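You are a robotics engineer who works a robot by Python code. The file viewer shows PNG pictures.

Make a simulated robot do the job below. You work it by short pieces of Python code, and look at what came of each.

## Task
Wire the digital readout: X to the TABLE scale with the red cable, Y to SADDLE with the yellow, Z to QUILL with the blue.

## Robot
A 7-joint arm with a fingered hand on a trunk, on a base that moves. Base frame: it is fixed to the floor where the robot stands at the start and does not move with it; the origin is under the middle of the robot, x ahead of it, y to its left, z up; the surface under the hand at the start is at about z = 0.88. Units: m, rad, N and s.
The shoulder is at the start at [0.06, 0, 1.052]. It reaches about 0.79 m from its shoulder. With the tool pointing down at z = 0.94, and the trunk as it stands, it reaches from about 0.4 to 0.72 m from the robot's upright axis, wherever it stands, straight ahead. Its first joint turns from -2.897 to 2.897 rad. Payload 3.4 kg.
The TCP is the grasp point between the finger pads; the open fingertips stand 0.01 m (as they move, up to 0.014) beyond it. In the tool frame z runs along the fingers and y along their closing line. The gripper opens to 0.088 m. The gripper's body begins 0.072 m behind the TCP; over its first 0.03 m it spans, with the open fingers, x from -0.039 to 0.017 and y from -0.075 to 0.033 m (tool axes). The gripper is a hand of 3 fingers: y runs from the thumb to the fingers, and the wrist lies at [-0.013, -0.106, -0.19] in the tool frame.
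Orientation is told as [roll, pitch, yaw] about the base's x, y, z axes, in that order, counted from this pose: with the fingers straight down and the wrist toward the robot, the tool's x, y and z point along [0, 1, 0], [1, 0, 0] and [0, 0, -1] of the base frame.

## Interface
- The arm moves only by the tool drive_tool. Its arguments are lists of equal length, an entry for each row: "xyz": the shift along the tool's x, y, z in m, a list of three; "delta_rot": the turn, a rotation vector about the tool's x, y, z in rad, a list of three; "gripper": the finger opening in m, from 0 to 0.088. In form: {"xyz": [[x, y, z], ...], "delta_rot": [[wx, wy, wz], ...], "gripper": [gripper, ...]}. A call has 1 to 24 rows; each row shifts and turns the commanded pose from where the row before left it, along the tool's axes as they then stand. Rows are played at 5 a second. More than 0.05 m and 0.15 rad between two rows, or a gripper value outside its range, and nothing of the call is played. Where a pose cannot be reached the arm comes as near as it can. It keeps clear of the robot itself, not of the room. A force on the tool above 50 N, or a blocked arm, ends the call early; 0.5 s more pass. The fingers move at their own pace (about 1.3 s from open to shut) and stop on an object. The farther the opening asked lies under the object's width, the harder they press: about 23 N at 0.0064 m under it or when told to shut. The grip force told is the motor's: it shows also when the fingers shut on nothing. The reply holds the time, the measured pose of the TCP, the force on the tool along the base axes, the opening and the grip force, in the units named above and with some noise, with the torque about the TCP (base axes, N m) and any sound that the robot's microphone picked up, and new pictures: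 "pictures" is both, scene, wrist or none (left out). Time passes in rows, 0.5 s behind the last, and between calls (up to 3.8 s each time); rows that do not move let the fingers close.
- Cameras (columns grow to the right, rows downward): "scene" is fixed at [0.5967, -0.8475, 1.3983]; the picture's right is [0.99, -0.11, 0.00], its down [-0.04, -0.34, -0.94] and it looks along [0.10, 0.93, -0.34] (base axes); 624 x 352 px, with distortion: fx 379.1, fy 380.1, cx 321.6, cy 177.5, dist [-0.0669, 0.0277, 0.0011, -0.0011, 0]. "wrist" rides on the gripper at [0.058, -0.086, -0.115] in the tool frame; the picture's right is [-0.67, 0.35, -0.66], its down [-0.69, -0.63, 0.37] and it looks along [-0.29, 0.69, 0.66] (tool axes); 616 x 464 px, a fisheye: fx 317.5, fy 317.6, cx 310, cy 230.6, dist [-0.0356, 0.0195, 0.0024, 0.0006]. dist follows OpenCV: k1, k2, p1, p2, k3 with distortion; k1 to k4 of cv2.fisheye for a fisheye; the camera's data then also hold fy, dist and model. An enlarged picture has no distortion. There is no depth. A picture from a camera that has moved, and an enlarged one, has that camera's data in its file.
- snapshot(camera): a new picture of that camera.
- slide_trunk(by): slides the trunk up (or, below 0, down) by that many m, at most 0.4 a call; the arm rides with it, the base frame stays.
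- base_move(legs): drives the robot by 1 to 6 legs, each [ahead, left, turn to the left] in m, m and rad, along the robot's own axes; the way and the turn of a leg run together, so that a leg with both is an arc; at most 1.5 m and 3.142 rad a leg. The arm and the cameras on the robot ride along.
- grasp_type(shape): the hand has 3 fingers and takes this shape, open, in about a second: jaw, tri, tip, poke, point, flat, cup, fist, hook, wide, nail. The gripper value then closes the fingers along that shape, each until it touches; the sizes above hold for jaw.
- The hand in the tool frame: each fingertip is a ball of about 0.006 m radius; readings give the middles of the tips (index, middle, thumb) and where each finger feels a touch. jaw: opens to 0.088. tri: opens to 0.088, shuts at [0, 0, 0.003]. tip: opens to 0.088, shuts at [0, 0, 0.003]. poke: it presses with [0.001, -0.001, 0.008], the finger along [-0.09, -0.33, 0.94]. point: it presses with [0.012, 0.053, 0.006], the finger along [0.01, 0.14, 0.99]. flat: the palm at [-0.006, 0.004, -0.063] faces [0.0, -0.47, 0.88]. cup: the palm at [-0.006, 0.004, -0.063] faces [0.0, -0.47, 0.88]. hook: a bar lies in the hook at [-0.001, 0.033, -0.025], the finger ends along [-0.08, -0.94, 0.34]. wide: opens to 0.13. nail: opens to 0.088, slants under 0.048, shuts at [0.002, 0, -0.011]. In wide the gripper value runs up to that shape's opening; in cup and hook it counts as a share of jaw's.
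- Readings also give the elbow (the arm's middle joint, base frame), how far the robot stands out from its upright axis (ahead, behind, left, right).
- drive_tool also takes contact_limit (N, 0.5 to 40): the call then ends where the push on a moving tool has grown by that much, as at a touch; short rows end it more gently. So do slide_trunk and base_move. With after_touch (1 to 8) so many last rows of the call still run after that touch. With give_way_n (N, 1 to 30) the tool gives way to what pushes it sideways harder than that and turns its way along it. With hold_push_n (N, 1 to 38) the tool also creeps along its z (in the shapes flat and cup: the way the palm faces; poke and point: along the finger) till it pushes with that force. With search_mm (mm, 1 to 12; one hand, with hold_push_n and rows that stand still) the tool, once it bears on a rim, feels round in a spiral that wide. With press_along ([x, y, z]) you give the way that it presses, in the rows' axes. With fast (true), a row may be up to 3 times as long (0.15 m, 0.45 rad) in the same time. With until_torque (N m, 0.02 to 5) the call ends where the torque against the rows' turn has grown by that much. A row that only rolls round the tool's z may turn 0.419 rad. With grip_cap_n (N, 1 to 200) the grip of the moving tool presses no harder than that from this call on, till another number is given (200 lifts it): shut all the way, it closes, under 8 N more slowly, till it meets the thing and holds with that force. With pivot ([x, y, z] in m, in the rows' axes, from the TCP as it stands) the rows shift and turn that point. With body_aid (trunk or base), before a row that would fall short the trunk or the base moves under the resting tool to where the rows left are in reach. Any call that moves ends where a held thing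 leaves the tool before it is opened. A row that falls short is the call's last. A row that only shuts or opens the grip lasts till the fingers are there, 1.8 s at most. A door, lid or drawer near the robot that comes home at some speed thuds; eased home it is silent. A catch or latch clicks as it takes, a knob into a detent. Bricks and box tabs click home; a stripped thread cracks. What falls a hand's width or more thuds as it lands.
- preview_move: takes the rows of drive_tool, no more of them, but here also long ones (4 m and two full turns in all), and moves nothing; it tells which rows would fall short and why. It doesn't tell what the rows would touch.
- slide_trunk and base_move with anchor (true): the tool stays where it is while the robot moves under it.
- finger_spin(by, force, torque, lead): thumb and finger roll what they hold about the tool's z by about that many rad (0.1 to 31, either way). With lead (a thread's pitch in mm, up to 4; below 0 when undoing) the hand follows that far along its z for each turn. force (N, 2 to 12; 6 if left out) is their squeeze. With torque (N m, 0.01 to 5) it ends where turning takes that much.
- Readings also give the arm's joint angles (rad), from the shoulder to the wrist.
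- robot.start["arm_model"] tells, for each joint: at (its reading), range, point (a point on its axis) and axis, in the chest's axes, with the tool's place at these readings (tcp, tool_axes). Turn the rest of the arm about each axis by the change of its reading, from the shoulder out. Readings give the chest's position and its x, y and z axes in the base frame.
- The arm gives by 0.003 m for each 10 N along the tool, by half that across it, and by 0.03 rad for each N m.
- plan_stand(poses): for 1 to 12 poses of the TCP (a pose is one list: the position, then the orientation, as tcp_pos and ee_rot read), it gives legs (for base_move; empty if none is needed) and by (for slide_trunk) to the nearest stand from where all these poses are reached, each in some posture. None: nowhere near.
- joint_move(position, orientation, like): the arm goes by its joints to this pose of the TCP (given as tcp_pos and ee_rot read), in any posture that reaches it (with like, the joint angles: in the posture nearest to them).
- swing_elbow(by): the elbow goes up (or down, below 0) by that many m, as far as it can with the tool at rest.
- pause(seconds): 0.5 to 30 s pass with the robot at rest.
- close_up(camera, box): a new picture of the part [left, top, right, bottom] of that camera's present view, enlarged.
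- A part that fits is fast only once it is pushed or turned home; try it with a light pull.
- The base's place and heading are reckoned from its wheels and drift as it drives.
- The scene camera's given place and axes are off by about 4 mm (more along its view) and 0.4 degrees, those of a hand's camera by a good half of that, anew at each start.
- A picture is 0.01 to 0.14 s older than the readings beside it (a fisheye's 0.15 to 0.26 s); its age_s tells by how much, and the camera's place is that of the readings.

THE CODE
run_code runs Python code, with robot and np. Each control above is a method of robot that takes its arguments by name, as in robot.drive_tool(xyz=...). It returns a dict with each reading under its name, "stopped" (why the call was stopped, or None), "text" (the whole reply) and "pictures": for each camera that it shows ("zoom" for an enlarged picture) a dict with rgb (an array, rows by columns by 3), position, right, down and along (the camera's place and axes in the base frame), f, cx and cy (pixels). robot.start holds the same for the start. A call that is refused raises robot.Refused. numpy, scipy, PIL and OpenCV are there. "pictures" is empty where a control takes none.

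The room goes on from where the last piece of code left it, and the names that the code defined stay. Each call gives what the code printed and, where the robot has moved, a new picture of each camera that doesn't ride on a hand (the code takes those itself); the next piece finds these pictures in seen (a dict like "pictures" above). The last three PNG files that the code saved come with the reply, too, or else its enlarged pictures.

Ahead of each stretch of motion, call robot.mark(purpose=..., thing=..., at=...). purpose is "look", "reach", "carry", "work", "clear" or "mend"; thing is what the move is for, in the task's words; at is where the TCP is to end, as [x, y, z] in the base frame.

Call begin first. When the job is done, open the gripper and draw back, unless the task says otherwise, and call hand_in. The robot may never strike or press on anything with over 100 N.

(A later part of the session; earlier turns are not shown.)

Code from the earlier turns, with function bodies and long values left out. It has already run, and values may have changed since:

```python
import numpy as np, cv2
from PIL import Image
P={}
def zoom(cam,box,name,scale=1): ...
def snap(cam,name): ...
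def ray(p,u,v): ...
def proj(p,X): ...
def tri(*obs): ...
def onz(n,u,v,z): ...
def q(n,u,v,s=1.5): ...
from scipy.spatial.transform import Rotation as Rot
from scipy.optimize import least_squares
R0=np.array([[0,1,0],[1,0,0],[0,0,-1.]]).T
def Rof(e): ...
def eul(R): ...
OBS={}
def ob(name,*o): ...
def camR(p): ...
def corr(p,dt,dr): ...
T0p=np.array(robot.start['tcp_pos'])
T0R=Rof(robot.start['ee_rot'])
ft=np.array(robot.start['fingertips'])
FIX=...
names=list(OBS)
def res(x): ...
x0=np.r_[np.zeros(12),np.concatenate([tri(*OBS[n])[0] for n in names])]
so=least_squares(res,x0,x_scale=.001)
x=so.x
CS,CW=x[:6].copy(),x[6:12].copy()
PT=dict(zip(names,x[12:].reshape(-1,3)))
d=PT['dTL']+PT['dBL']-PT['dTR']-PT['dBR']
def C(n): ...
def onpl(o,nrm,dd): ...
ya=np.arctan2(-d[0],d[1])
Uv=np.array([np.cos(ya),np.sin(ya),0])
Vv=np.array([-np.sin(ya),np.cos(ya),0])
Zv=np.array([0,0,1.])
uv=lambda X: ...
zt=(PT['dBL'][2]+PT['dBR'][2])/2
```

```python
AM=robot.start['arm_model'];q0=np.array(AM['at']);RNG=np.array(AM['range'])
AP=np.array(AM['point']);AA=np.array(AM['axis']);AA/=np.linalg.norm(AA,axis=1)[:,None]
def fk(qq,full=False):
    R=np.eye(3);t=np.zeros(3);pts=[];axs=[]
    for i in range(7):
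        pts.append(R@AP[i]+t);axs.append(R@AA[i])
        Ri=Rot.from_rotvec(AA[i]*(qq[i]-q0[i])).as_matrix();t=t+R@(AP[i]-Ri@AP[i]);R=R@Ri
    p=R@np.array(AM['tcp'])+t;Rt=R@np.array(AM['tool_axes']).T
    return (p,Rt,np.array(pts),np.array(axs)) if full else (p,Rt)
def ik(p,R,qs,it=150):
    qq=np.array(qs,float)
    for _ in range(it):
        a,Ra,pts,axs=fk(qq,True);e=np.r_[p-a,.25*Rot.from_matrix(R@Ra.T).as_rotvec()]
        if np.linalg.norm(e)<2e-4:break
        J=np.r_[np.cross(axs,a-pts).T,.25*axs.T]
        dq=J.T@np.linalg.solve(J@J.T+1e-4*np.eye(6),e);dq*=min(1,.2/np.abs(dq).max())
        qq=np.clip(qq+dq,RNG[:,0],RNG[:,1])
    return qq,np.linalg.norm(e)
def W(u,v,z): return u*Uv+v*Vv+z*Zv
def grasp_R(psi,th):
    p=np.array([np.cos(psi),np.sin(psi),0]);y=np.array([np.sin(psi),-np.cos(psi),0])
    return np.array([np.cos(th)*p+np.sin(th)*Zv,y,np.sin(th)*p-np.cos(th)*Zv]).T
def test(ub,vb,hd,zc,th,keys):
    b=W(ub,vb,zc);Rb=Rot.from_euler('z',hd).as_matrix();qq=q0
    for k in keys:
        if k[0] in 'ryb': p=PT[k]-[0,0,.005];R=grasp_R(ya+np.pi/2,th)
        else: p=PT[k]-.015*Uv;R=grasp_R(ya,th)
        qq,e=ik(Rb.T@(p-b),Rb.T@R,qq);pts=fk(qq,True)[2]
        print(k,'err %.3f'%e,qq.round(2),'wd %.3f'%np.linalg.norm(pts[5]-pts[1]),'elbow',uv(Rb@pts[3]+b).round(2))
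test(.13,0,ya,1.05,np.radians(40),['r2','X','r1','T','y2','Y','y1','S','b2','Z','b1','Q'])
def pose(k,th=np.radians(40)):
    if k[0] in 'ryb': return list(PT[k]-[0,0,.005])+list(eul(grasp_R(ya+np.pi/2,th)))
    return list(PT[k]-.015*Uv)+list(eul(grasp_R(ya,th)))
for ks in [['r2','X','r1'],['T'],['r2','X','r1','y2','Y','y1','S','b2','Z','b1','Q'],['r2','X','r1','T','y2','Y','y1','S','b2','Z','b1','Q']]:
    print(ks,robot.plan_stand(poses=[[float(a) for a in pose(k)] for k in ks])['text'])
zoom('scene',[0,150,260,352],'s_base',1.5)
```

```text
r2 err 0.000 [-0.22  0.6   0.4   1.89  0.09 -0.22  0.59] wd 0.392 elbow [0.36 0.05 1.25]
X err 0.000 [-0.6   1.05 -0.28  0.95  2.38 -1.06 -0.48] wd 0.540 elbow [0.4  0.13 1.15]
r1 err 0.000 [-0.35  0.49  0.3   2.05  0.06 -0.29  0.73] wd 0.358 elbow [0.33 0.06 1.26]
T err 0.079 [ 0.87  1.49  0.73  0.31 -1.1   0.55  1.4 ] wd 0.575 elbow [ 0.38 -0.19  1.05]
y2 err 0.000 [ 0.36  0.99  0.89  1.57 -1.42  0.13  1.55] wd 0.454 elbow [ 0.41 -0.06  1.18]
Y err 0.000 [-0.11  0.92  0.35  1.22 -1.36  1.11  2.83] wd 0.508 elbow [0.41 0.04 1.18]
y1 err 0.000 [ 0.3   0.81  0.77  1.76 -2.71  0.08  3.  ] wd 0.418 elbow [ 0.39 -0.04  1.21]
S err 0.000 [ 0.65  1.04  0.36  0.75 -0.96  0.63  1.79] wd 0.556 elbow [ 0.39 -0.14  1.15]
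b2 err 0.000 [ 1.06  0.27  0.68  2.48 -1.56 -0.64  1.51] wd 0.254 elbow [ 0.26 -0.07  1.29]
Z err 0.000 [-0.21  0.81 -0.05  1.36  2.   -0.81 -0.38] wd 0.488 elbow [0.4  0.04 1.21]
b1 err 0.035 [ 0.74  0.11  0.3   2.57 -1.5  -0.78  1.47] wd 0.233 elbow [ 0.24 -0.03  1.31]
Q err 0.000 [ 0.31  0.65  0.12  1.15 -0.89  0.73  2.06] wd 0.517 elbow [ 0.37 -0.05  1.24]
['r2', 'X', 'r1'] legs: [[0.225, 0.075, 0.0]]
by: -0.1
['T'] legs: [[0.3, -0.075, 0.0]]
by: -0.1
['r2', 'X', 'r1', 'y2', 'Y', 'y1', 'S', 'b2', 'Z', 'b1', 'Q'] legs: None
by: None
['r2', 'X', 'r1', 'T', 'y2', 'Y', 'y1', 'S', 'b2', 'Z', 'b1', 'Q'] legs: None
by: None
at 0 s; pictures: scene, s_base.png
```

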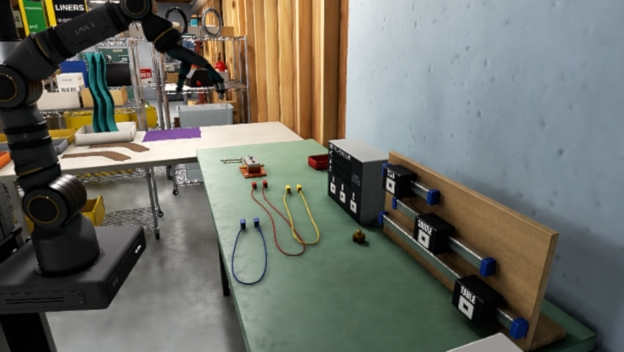

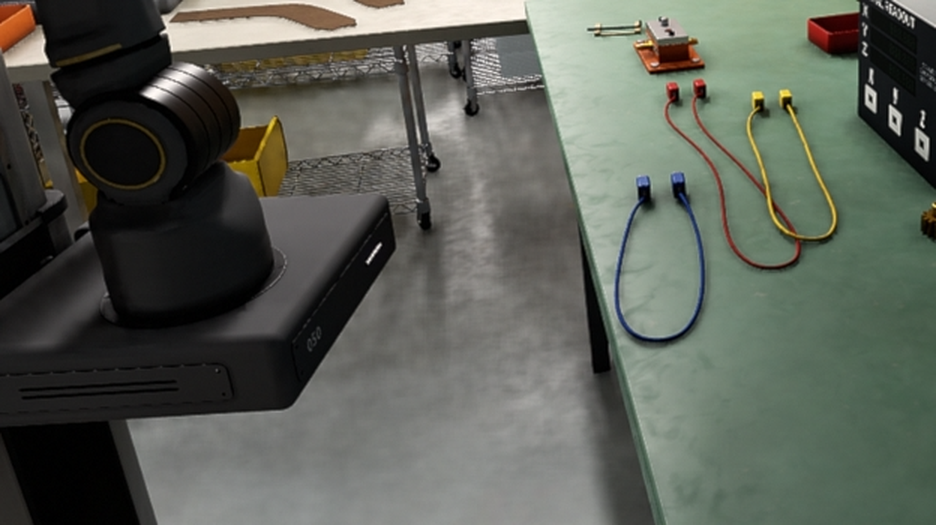

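```python
for px in [(388,197),(293,352),(0,372)]: print(onpl(q('s_base',*px),Zv,0.898).round(3))
print(onpl(q('s_base',603,372),Zv,0.0).round(3),uv(onpl(q('s_base',603,372),Zv,0.0)))
def rows_between(poses,p,R):
    xyz=[];dr=[]
    for p2,R2 in poses:
        xyz.append([float(a) for a in R.T@(p2-p)]);dr.append([float(a) for a in Rot.from_matrix(R.T@R2).as_rotvec()]);p,R=p2,R2
    return xyz,dr
def prev_stand(ub,vb,hd,th,keys,dz=0):
    b=W(ub,vb,dz);Rb=Rot.from_euler('z',hd).as_matrix();ps=[]
    for k in keys:
        if k[0] in 'ryb': p=PT[k]-[0,0,.005];R=grasp_R(ya+np.pi/2,th)
        else: p=PT[k]-.015*Uv;R=grasp_R(ya,th)
        ps.append((Rb.T@(p-b),Rb.T@R))
    xyz,dr=rows_between(ps,T0p,T0R)
    r=robot.preview_move(xyz=xyz,delta_rot=dr,gripper=[.03]*len(xyz));print(keys,r['text'])
    return r
for th in [40]:
    r=prev_stand(.16,0,ya,np.radians(th),['r2','X','r1','Z'])
    prev_stand(.16,0,ya,np.radians(th),['y2','Y','y1','S'])
    prev_stand(.16,0,ya,np.radians(th),['b2','Z','b1','Q'])
    prev_stand(.16,-.25,ya,np.radians(th),['T'])
print(r.keys())
```

```text
[0.18  0.159 0.898]
[ 0.198 -0.128  0.898]
[-0.028 -0.133  0.898]
[0.231 1.028 0.   ] [0.4959 0.9296 0.    ]
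['r2', 'X', 'r1', 'Z'] every row is in reach
fingertips at the last pose, as now bent (base frame): [[0.649, -0.075, 0.924], [0.639, -0.076, 0.914], [0.645, 0.024, 0.921]]
['y2', 'Y', 'y1', 'S'] every row is in reach
fingertips at the last pose, as now bent (base frame): [[0.649, -0.426, 0.993], [0.639, -0.427, 0.983], [0.645, -0.327, 0.991]]
['b2', 'Z', 'b1', 'Q'] would fall short: row 1, 2, 3, 4 (row 1: joint 4 at its end (1 is at the shoulder); short by 0.06 m and 0.105 rad; another posture of the arm reaches the last pose; with body_aid the robot looks for a place from which the rows are in reach)
fingertips at the last pose, as now bent (base frame): [[0.649, -0.275, 1.065], [0.639, -0.276, 1.055], [0.645, -0.176, 1.062]]
['T'] every row is in reach
fingertips at the last pose, as now bent (base frame): [[0.649, -0.327, 0.922], [0.639, -0.328, 0.913], [0.645, -0.228, 0.92]]
dict_keys(['stopped', 'text', 'every row is in reach', 'fingertips at the last pose, as now bent (base frame)', 'pictures'])
at 0 s; pictures: scene
```

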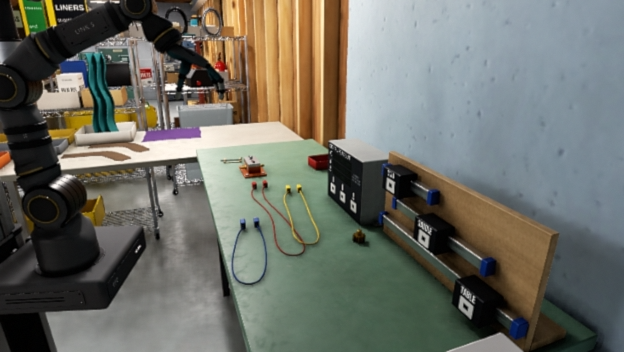

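```python
print('socket outer',[uv(onpl(q('w_quill',*a),Uv,PT['Q']@Uv)) for a in [(419,534),(459,568),(428,595),(387,559)]])
print('b1 top',[uv(onpl(q('w_blue',*a),Zv,.8995)) for a in [(398,468),(537,545),(487,599),(346,517)]])
print('b1 tongue',[uv(onpl(q('w_blue',*a),Zv,.895)) for a in [(316,449),(376,483),(346,515),(288,480)]])
for a in [(70,420),(130,440),(222,379),(280,440),(232,445),(375,407),(330,450)]: print(a,uv(onpl(('w0',*a),Zv,0)),uv(onpl(('w0',*a),Zv,.45)),uv(onpl(('w0',*a),Zv,.88)))
zoom('wrist',[150,330,400,464],'w_floor',1.5)
zoom('scene',[232,208,272,236],'s_blue',1.5)
zoom('scene',[440,270,490,325],'s_T',1.5)
```

```text
socket outer [array([ 0.8184, -0.2184,  1.0681]), array([ 0.8184, -0.2313,  1.0682]), array([ 0.8184, -0.2324,  1.0571]), array([ 0.8184, -0.2188,  1.0574])]
b1 top [array([0.4997, 0.0515, 0.8995]), array([0.4965, 0.0256, 0.8995]), array([0.484 , 0.0274, 0.8995]), array([0.4881, 0.0535, 0.8995])]
b1 tongue [array([0.4986, 0.064 , 0.895 ]), array([0.4971, 0.0531, 0.895 ]), array([0.4898, 0.0539, 0.895 ]), array([0.4916, 0.0645, 0.895 ])]
(70, 420) [ 0.0849 -0.023   0.    ] [ 0.1657 -0.0074  0.45  ] [0.2429 0.0076 0.88  ]
(130, 440) [ 0.0963 -0.2828  0.    ] [ 0.1734 -0.1834  0.45  ] [ 0.2471 -0.0884  0.88  ]
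(222, 379) [ 0.5082 -0.6235  0.    ] [ 0.4525 -0.4142  0.45  ] [ 0.3993 -0.2142  0.88  ]
(280, 440) [ 0.2725 -1.025   0.    ] [ 0.2928 -0.6862  0.45  ] [ 0.3122 -0.3625  0.88  ]
(232, 445) [ 0.199  -0.7554  0.    ] [ 0.243  -0.5036  0.45  ] [ 0.2851 -0.2629  0.88  ]
(375, 407) [ 0.5817 -1.7728  0.    ] [ 0.5023 -1.1929  0.45  ] [ 0.4264 -0.6387  0.88  ]
(330, 450) [ 0.2499 -1.3996  0.    ] [ 0.2775 -0.94    0.45  ] [ 0.3039 -0.5009  0.88  ]
at 0 s; pictures: w_floor.png, s_blue.png, s_T.png
```

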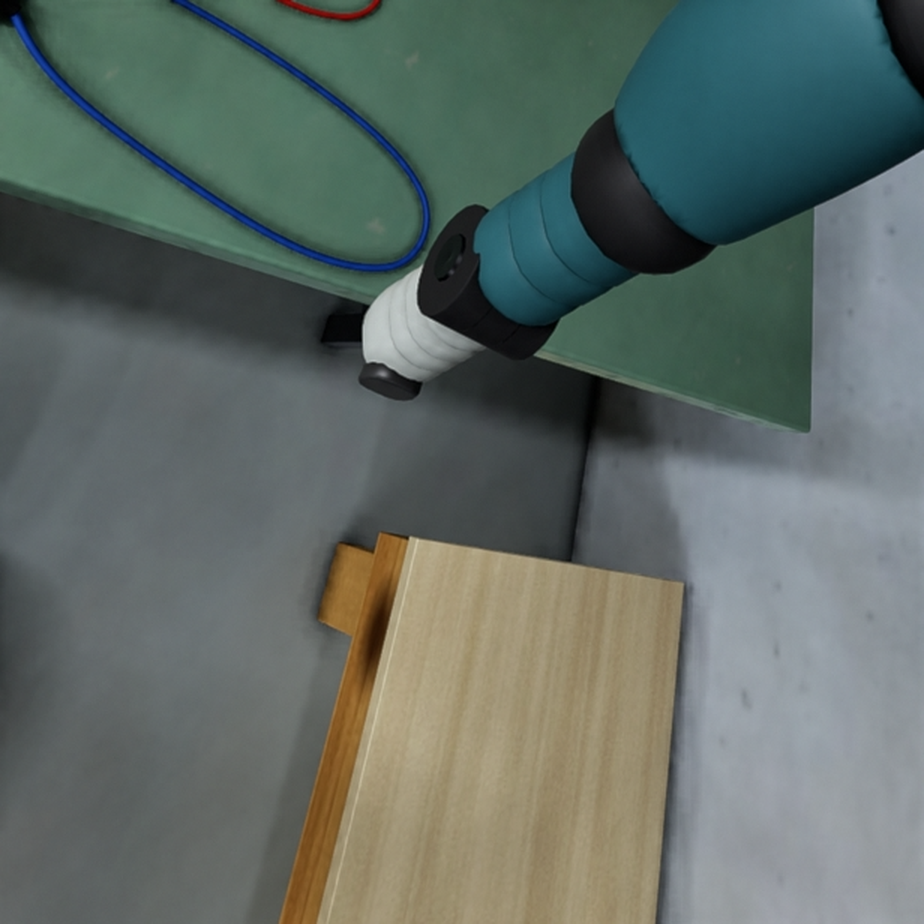

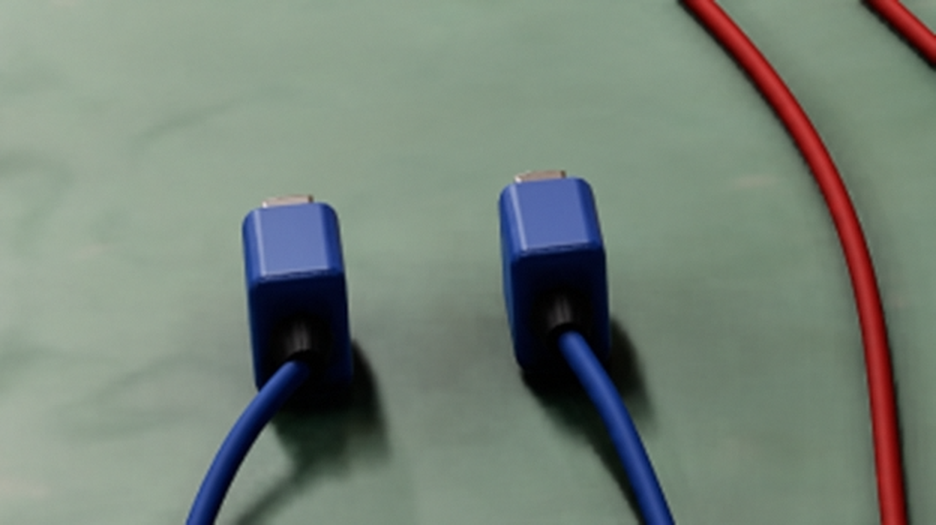

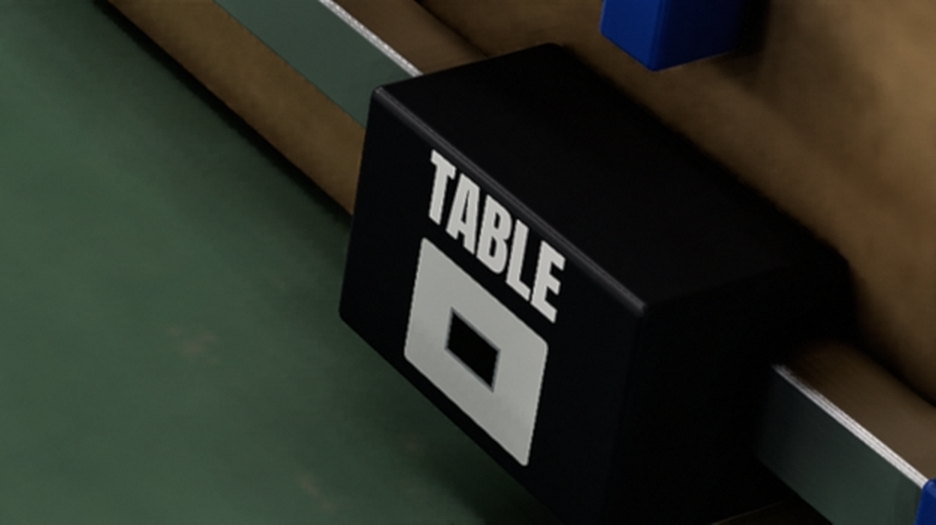

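```python
zoom('wrist',[88,246,124,280],'w_b1',1.5)
zoom('wrist',[60,92,100,128],'w_y',1.5)
zoom('wrist',[318,147,346,175],'w_q2',1.5)
print([P[n]['f'] for n in ['w_b1','w_y','w_q2']])
```

```text
[2297.9, 2033.6, 2297.9]
at 0 s; pictures: w_b1.png, w_y.png, w_q2.png
```

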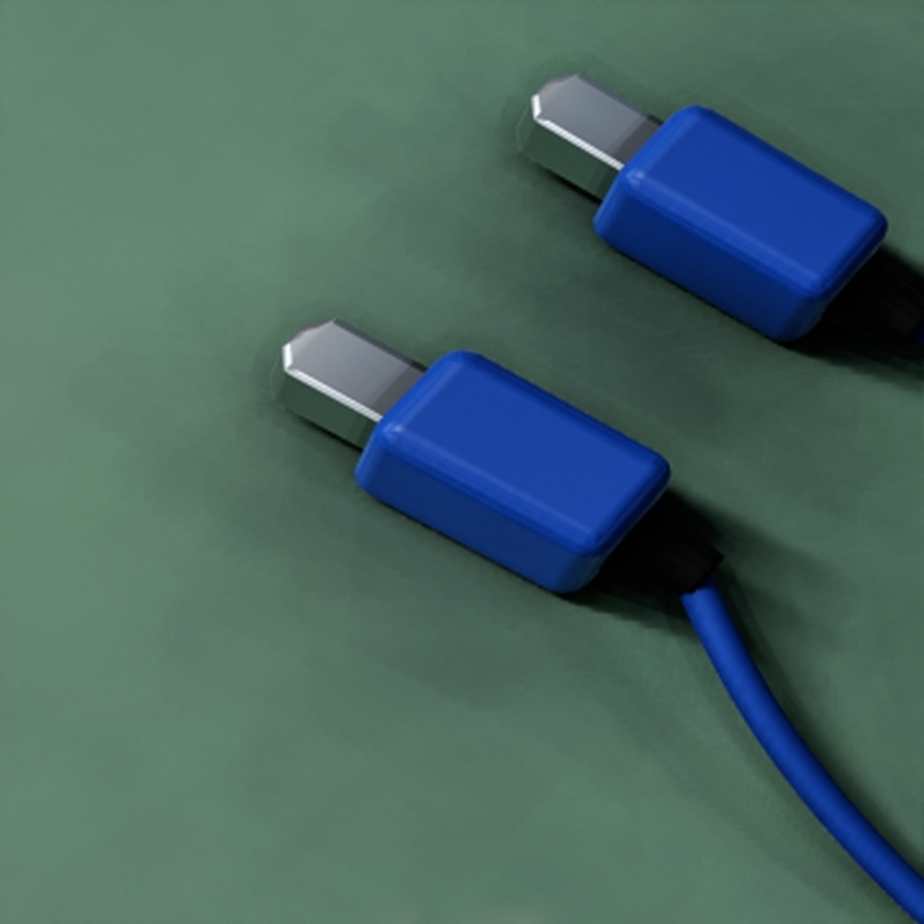

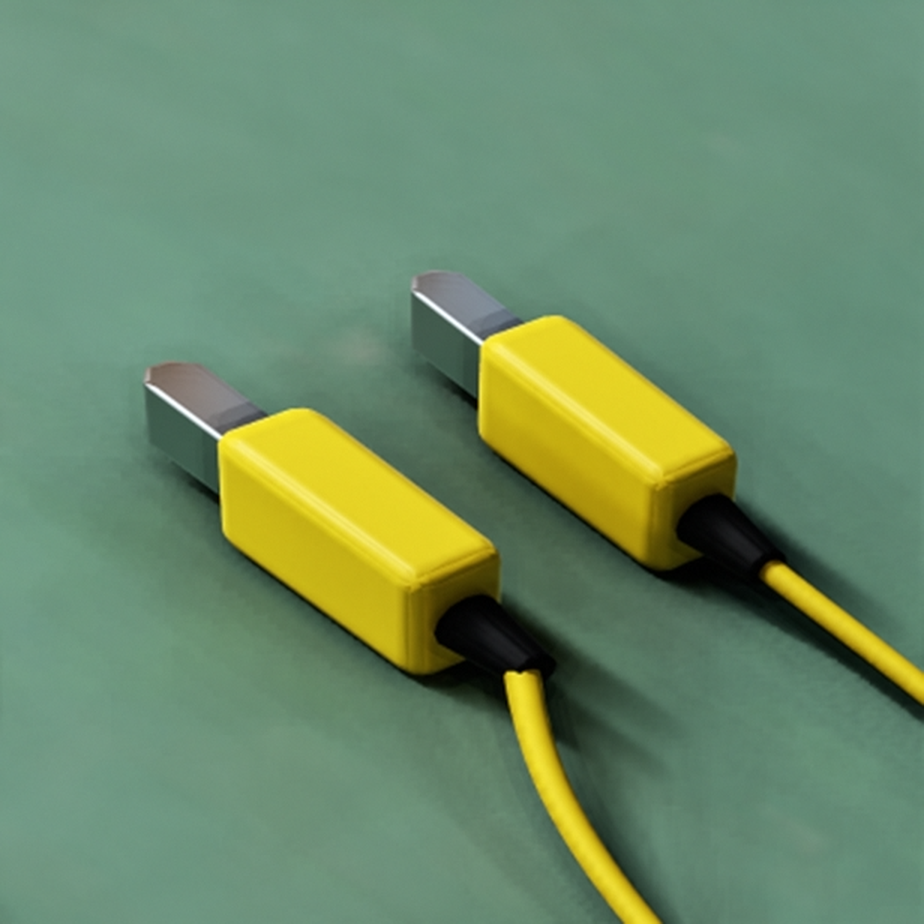

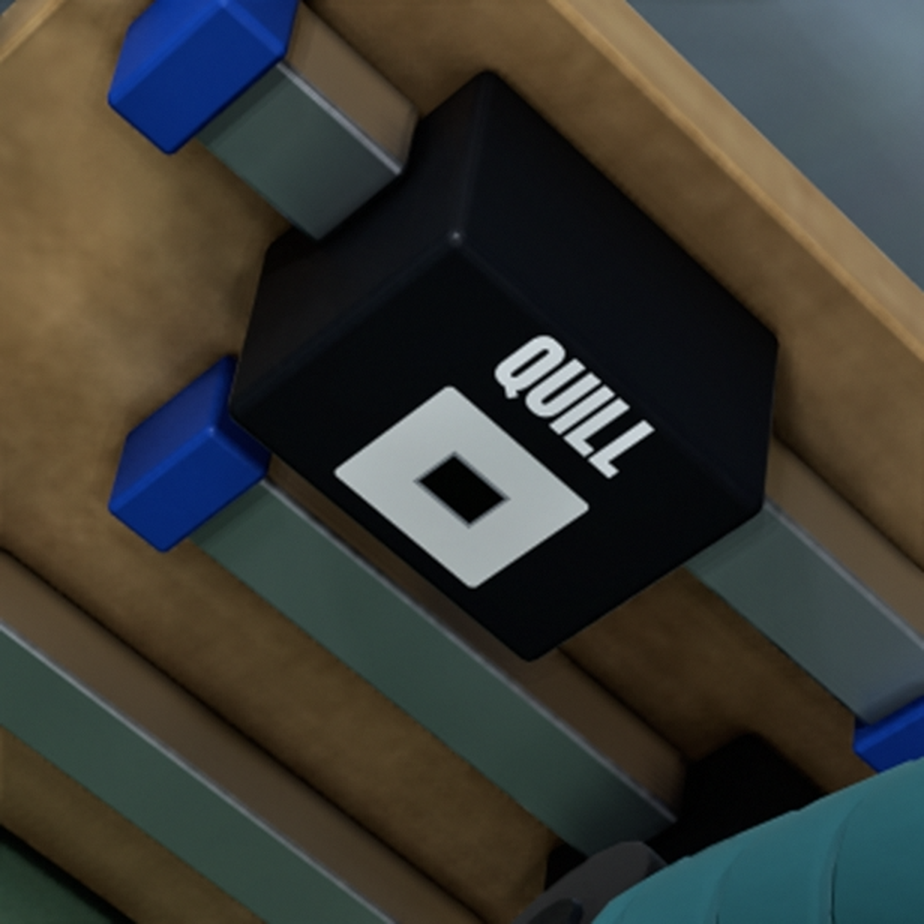

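```python
top=[onpl(q('w_y',*a),Zv,.8995) for a in [(221,436),(305,407),(499,553),(410,586)]]
print([uv(a) for a in top])
d=top[0]-top[3];d/=np.linalg.norm(d);n=np.array([d[1],-d[0],0]);print(np.degrees(np.arctan2(d[1],d[0])),(top[1]-top[0])@n,(top[2]-top[3])@n,np.linalg.norm(top[0]-top[3]))
print('body bottom',onpl(q('w_y',410,676),n,top[3]@n-.0005),onpl(q('w_y',224,535),n,top[3]@n-.0005))
for off in [.002,.003]:
    a=onpl(q('w_y',219,439),n,top[3]@n+off);b=onpl(q('w_y',219,495),n,top[3]@n+off);c=onpl(q('w_y',146,384),n,top[3]@n+off);e=onpl(q('w_y',150,440),n,top[3]@n+off)
    print(off,a[2],b[2],c[2],e[2],'w',(onpl(q('w_y',268,414),Zv,a[2])-a)@n,'len',(c-top[0])@d)
print('socket outer',[uv(onpl(q('w_q2',*a),Uv,PT['Q']@Uv)) for a in [(456,451),(510,498),(470,527),(414,482)]])
print('socket inner',[uv(onpl(q('w_q2',*a),Uv,PT['Q']@Uv)) for a in [(456,456),(503,497),(469,523),(421,483)]])
print('frame',[uv(onpl(q('w_q2',*a),Uv,PT['Q']@Uv)) for a in [(451,384),(591,508),(473,590),(333,472)]])
print('X hole',[uv(onpl(q('w_dro',*a),Uv,PT['X']@Uv)) for a in [(307,580),(335,598),(328,611),(300,593)]])
print('T hole',[uv(onpl(q('s_T',*a),Uv,PT['X']@Uv)) for a in [(451,306),(501,349),(494,393),(444,348)]])
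```

```text
[array([0.6905, 0.2736, 0.8995]), array([0.7024, 0.2716, 0.8995]), array([0.6983, 0.2457, 0.8995]), array([0.6852, 0.2482, 0.8995])]
93.62959250243988 0.01203260373687725 0.013319039318192259 0.025967775972392856
body bottom [0.5942484  0.42073847 0.88088195] [0.59258213 0.4470065  0.87982238]
0.002 0.8952071056733533 0.8833452825350157 0.8946072694372436 0.8834890805990177 w 0.008036739141687135 len 0.01230397541573206
0.003 0.8935340728636271 0.8816325731043443 0.8929322302348498 0.8817768521585965 w 0.00806362123635671 len 0.013399867226891194
socket outer [array([ 0.8184, -0.218 ,  1.0681]), array([ 0.8184, -0.232 ,  1.068 ]), array([ 0.8184, -0.2321,  1.0576]), array([ 0.8184, -0.2181,  1.0573])]
socket inner [array([ 0.8184, -0.2188,  1.0673]), array([ 0.8184, -0.231 ,  1.0672]), array([ 0.8184, -0.2313,  1.0582]), array([ 0.8184, -0.2191,  1.0581])]
frame [array([ 0.8184, -0.207 ,  1.0779]), array([ 0.8184, -0.2431,  1.0775]), array([ 0.8184, -0.2432,  1.0474]), array([ 0.8184, -0.2069,  1.0476])]
X hole [array([0.8187, 0.1433, 0.9269]), array([0.8187, 0.1302, 0.9281]), array([0.8187, 0.1307, 0.9182]), array([0.8187, 0.144 , 0.9171])]
T hole [array([ 0.8187, -0.5179,  0.9261]), array([ 0.8187, -0.5325,  0.9263]), array([ 0.8187, -0.5326,  0.9155]), array([ 0.8187, -0.5179,  0.9155])]
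at 0 s; pictures: none, as the robot has not moved
```

```python
TH=np.radians(40)
def ins_R(th=TH,yaw=None):
    yaw=ya if yaw is None else yaw
    p=np.array([np.cos(yaw),np.sin(yaw),0]);side=np.array([np.sin(yaw),-np.cos(yaw),0])
    return np.array([np.cos(th)*p+np.sin(th)*side,-Zv,np.sin(th)*p-np.cos(th)*side]).T
print(np.linalg.det(ins_R()),np.linalg.det(grasp_R(1.8,TH)))
def kp(k):
    if k[0] in 'ryb': return PT[k]-[0,0,.005],grasp_R(ya+np.radians(82),TH)
    return PT[k]-.015*Uv,ins_R()
def prev2(ub,vb,keys,hd=None,dz=0):
    hd=ya if hd is None else hd
    b=W(ub,vb,dz);Rb=Rot.from_euler('z',hd).as_matrix();ps=[(Rb.T@(kp(k)[0]-b),Rb.T@kp(k)[1]) for k in keys]
    xyz,dr=rows_between(ps,T0p,T0R)
    r=robot.preview_move(xyz=xyz,delta_rot=dr,gripper=[.03]*len(xyz));print((ub,vb),keys,r['text'].split('\n')[0])
    qq=q0;pp,RR=T0p,T0R
    for k,(p,R) in zip(keys,ps):
        rv=Rot.from_matrix(RR.T@R).as_rotvec()
        for t in np.linspace(.1,1,10): qq,e=ik(pp+(p-pp)*t-[0,0,1.051],RR@Rot.from_rotvec(rv*t).as_matrix(),qq,30)
        pp,RR=p,R;pts=fk(qq,True)[2];print('   ',k,'%.3f'%e,qq.round(2),'wd %.3f'%np.linalg.norm(pts[5]-pts[1]))
prev2(.15,-.03,['r2','X','r1'])
prev2(.15,-.12,['r2','X','r1'])
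prev2(.17,-.37,['T'])
prev2(.15,-.15,['y2','Y','y1'])
prev2(.12,-.30,['S','b2','Z'])
prev2(.12,-.30,['b1','Q'])
for px in [(322,622),(340,545),(590,400),(572,560),(408,537),(684,583)]: print(px,[uv(onpl(q('w_floor',*px),Zv,z)).round(2) for z in (0,.1,.5,1.0)])
for z in (.88,.92,.96,1.0,1.1): print(z,[uv(onpl(q('s_board',*px),Zv,z)).round(3) for px in [(570,474),(420,523),(632,523)]])
```

```text
0.9999999999999998 0.9999999999999998
(0.15, -0.03) ['r2', 'X', 'r1'] every row is in reach
    r2 0.000 [-0.12  0.69  0.7   1.9  -2.28  0.47  3.  ] wd 0.389
    X 0.000 [ 0.73  1.38  1.32  1.52 -1.09  0.43  2.81] wd 0.463
    r1 0.000 [ 0.2   0.95  1.16  2.04 -2.29  0.81  2.75] wd 0.359
(0.15, -0.12) ['r2', 'X', 'r1'] every row is in reach
    r2 0.000 [-0.67  0.76  0.26  1.57 -1.88  0.36  2.88] wd 0.453
    X 0.012 [ 0.41  2.06  2.07  1.43 -2.09  1.    3.  ] wd 0.477
    r1 0.000 [ 0.01  1.6   1.54  1.71 -2.48  1.22  2.26] wd 0.428
(0.17, -0.37) ['T'] every row is in reach
    T 0.000 [ 0.5   1.05 -0.15  1.04  1.16  1.24  1.17] wd 0.530
(0.15, -0.15) ['y2', 'Y', 'y1'] every row is in reach
    y2 0.000 [-0.67  0.88 -0.07  1.33 -0.67  0.03  1.7 ] wd 0.493
    Y 0.000 [ 0.46  1.05  0.9   1.49 -0.01  0.22  2.14] wd 0.467
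    y1 0.000 [-0.9   0.81 -0.29  1.5  -0.51 -0.06  1.69] wd 0.466
(0.12, -0.3) ['S', 'b2', 'Z'] every row is in reach
    S 0.000 [ 0.37  0.95 -0.07  0.98  1.06  1.15  1.42] wd 0.537
    b2 0.000 [-1.62  0.57 -0.91  2.23  2.86  0.36 -1.45] wd 0.317
    Z 0.000 [-0.26  0.96  0.03  1.2   1.26  0.48  1.51] wd 0.511
(0.12, -0.3) ['b1', 'Q'] every row is in reach
    b1 0.000 [ 1.39 -0.49  2.23  2.33  0.03 -0.35  1.42] wd 0.293
    Q 0.409 [ 2.86 -0.89  2.34  1.18 -1.56 -1.24  3.  ] wd 0.513
(322, 622) [array([ 0.16, -0.72,  0.  ]), array([ 0.17, -0.67,  0.1 ]), array([ 0.22, -0.46,  0.5 ]), array([ 0.29, -0.19,  1.  ])]
(340, 545) [array([ 0.24, -0.72,  0.  ]), array([ 0.25, -0.67,  0.1 ]), array([ 0.28, -0.45,  0.5 ]), array([ 0.31, -0.19,  1.  ])]
(590, 400) [array([ 0.5 , -1.13,  0.  ]), array([ 0.49, -1.05,  0.1 ]), array([ 0.44, -0.72,  0.5 ]), array([ 0.38, -0.3 ,  1.  ])]
(572, 560) [array([ 0.27, -1.15, -0.  ]), array([ 0.28, -1.06,  0.1 ]), array([ 0.3 , -0.73,  0.5 ]), array([ 0.32, -0.31,  1.  ])]
(408, 537) [array([ 0.27, -0.83,  0.  ]), array([ 0.27, -0.76,  0.1 ]), array([ 0.29, -0.52,  0.5 ]), array([ 0.32, -0.22,  1.  ])]
(684, 583) [array([ 0.27, -1.42,  0.  ]), array([ 0.27, -1.32,  0.1 ]), array([ 0.29, -0.9 ,  0.5 ]), array([ 0.32, -0.38,  1.  ])]
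0.88 [array([ 0.869, -0.573,  0.88 ]), array([ 0.729, -0.571,  0.88 ]), array([ 0.873, -0.626,  0.88 ])]
0.92 [array([ 0.828, -0.604,  0.92 ]), array([ 0.699, -0.603,  0.92 ]), array([ 0.832, -0.654,  0.92 ])]
0.96 [array([ 0.788, -0.635,  0.96 ]), array([ 0.67 , -0.634,  0.96 ]), array([ 0.791, -0.681,  0.96 ])]
1.0 [array([ 0.747, -0.667,  1.   ]), array([ 0.64 , -0.666,  1.   ]), array([ 0.75 , -0.708,  1.   ])]
1.1 [array([ 0.646, -0.745,  1.1  ]), array([ 0.565, -0.744,  1.1  ]), array([ 0.648, -0.776,  1.1  ])]
at 0 s; pictures: scene
```

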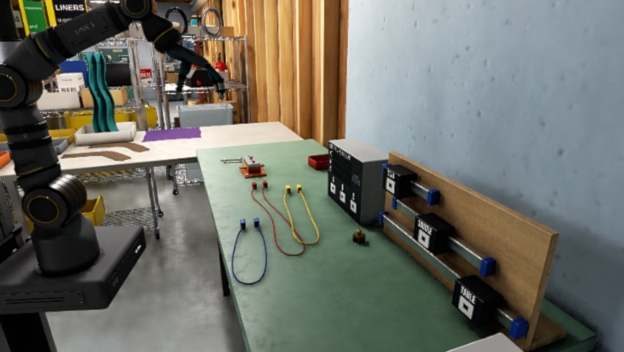

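```python
im=cv2.resize(P['w0']['rgb'],None,fx=2,fy=2,interpolation=cv2.INTER_CUBIC).copy()
for z,c in [(.88,(255,0,0)),(.96,(255,255,0)),(1.04,(0,255,0)),(1.12,(0,255,255)),(1.2,(255,0,255))]:
    pts=[onpl(q('s_board',*px),Zv,z) for px in [(420,523),(570,474),(632,523)]]
    pp=(np.array([proj(C('w0'),a) for a in pts])*2).astype(np.int32);cv2.polylines(im,[pp],False,c,1)
Image.fromarray(im).save('ov.png')
zoom('scene',[430,320,540,352],'s_white',1.5)
zoom('wrist',[340,300,500,464],'w_right',1.5)
```

```text
at 0 s; pictures: ov.png, s_white.png, w_right.png
```

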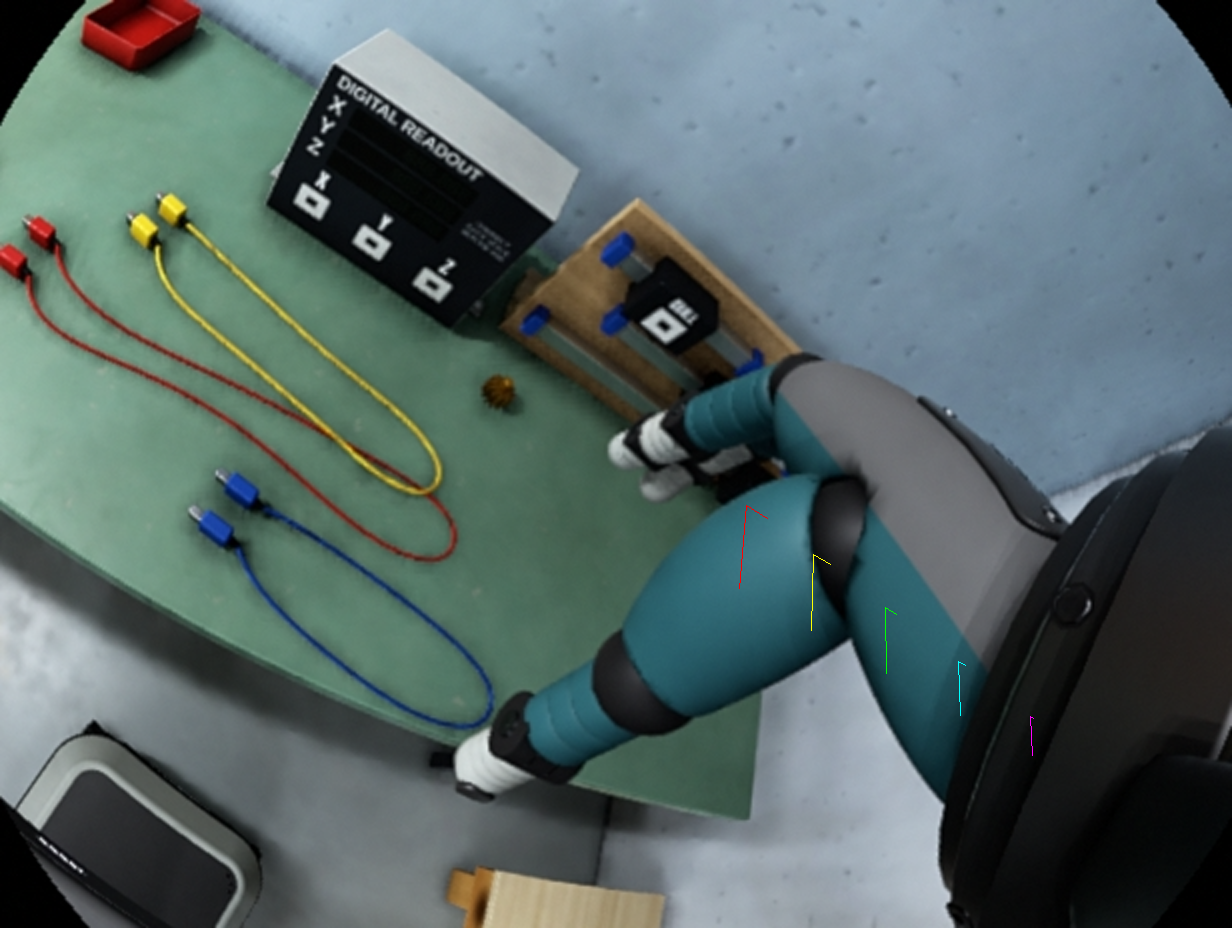

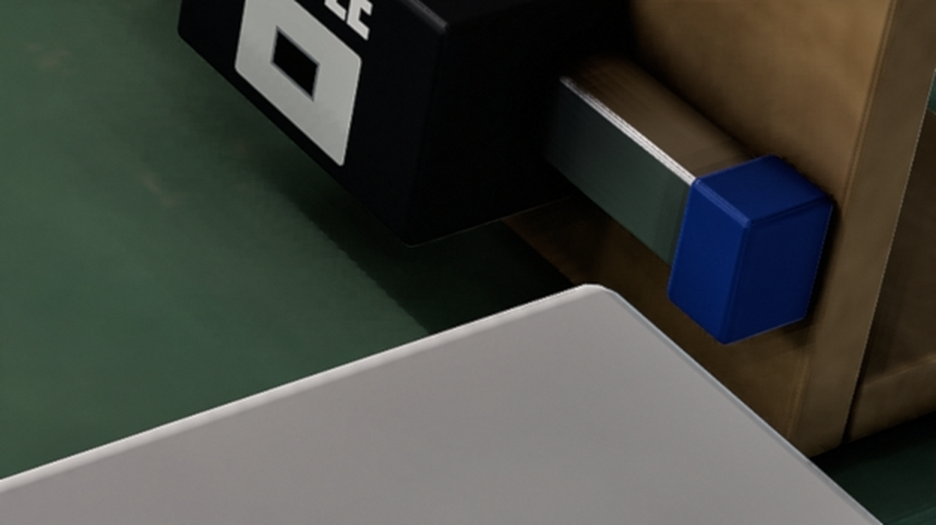

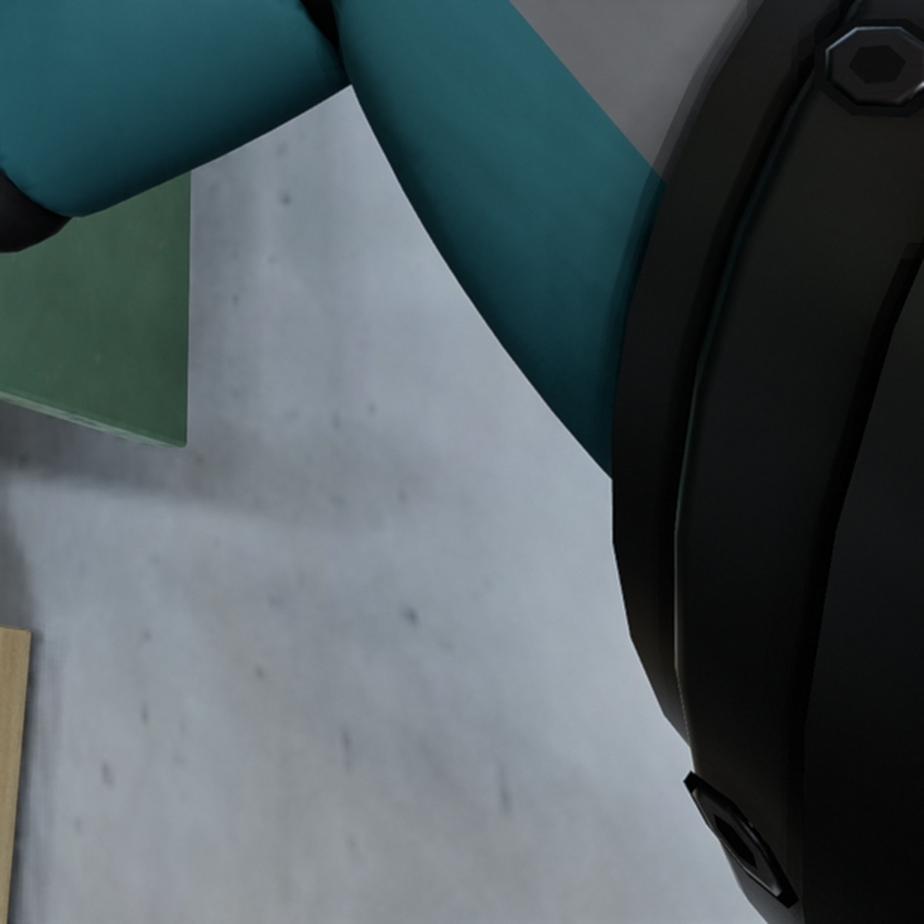

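```python
def leg_to(r,ub,vb,hd):
    x,y,h=r['robot x, y, heading'];d=W(ub,vb,0)[:2]-[x,y];c,s_=np.cos(h),np.sin(h);d=np.array([c*d[0]+s_*d[1],-s_*d[0]+c*d[1]]);f=hd-h
    M=np.eye(2) if abs(f)<1e-4 else np.array([[np.sin(f),-(1-np.cos(f))],[1-np.cos(f),np.sin(f)]])/f
    a=np.linalg.solve(M,d);return [float(a[0]),float(a[1]),float(f)]
st=dict(robot.start);st['robot x, y, heading']=[0,0,0]
L=leg_to(st,.15,-.03,ya);print(L)
robot.mark(purpose='reach',thing='red cable plug',at=[float(a) for a in PT['r2']-[0,0,.005]])
r=robot.base_move(legs=[L]);print(r['text'])
snap('wrist','w1')
Image.fromarray(cv2.resize(P['w1']['rgb'],None,fx=2,fy=2,interpolation=cv2.INTER_CUBIC)).save('w1.png')
```

```text
[0.15312681838083586, -0.009667684839617649, 0.26868819021217377]
time: 1.7
tcp_pos: [0.5238, 0.1699, 1.2779]
ee_rot: [-0.001, -0.001, 0.263]
contact_force: [0.4, 0.1, -0.3]
moment: [0.0, -0.01, -0.01]
gripper_width: 0.0876
grasp_force: 0.1
shape: jaw
fingertips: [[0.0046, 0.0486, 0.0019], [-0.0092, 0.0497, 0.003], [0.0002, -0.0504, 0.001]]
joint angles: [-0.009, -0.262, 0.12, 1.421, -0.052, 1.34, 0.131]
elbow: [0.1751, 0.0223, 1.3121]
trunk travel left (down, up): [-0.525, 0.065]
robot x, y, heading: [0.1516, 0.0127, 0.264]
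stands out: [0.463, 0.273, 0.28, 0.265]
chest position: [0.1509, 0.0119, 1.0521]
chest axes: [[0.9655, 0.2603, 0.0005], [-0.2603, 0.9655, -0.0006], [-0.0006, 0.0005, 1.0]]
at 2 s; pictures: scene, w1.png
```

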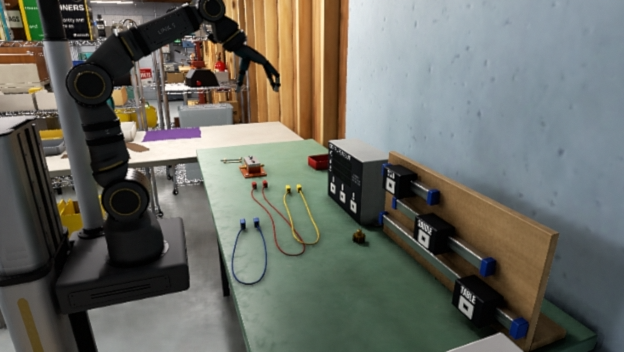

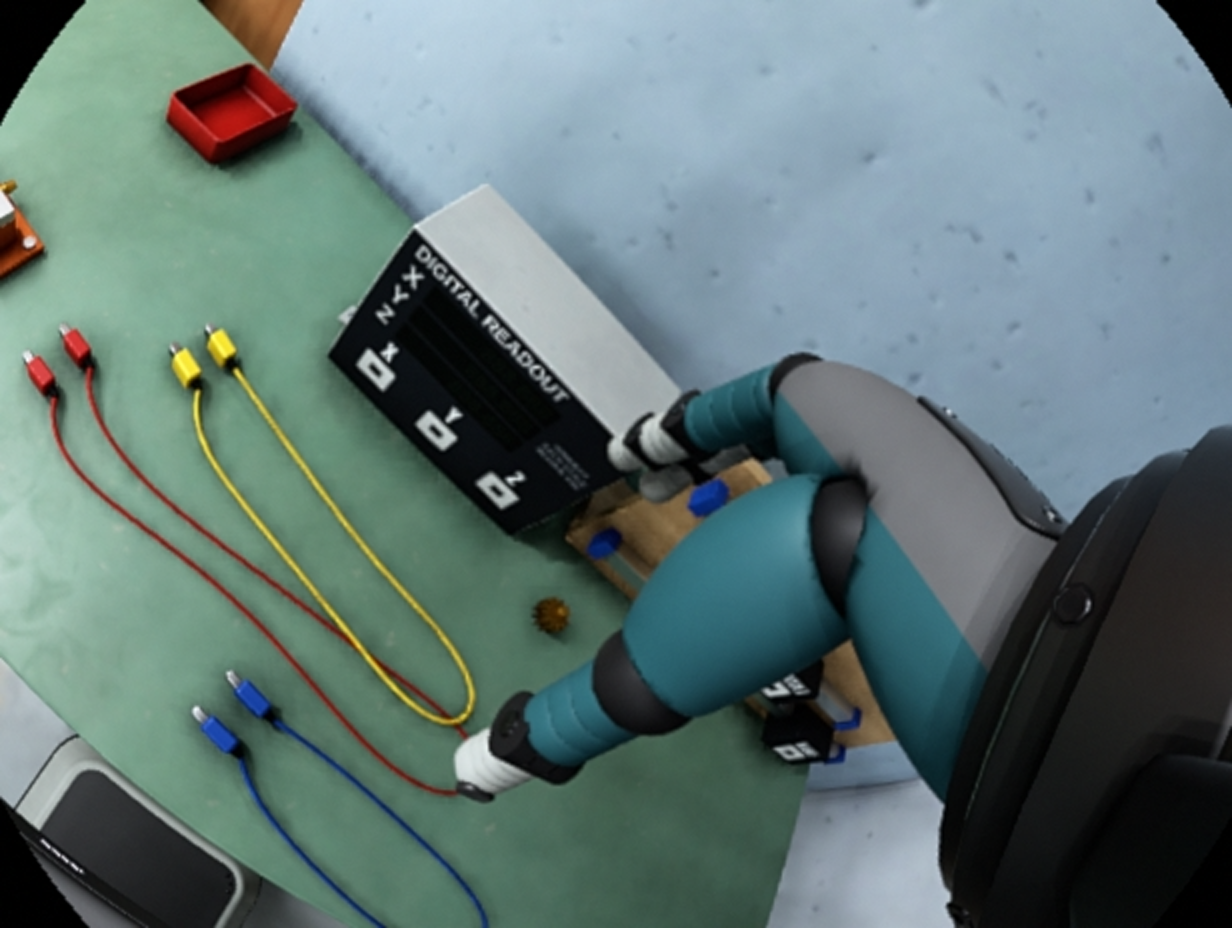

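```python
im=cv2.resize(P['w1']['rgb'],None,fx=2,fy=2,interpolation=cv2.INTER_CUBIC).copy()
for z,c in [(.88,(255,0,0)),(.96,(255,255,0)),(1.04,(0,255,0)),(1.12,(0,255,255)),(1.2,(255,0,255))]:
    pts=[onpl(q('s_board',*px),Zv,z) for px in [(420,523),(570,474),(632,523)]]
    pp=(np.array([proj(C('w1'),a) for a in pts])*2).astype(np.int32);cv2.polylines(im,[pp],False,c,1)
for k in PT: cv2.circle(im,tuple((proj(C('w1'),PT[k])*2+.5).astype(int)),2,(255,0,255),-1)
Image.fromarray(im).save('ov.png')
zoom('wrist',[5,150,65,210],'w1_r',1.5)
zoom('wrist',[160,155,280,275],'w1_dro',1.5)
```

```text
at 2 s; pictures: ov.png, w1_r.png, w1_dro.png
```

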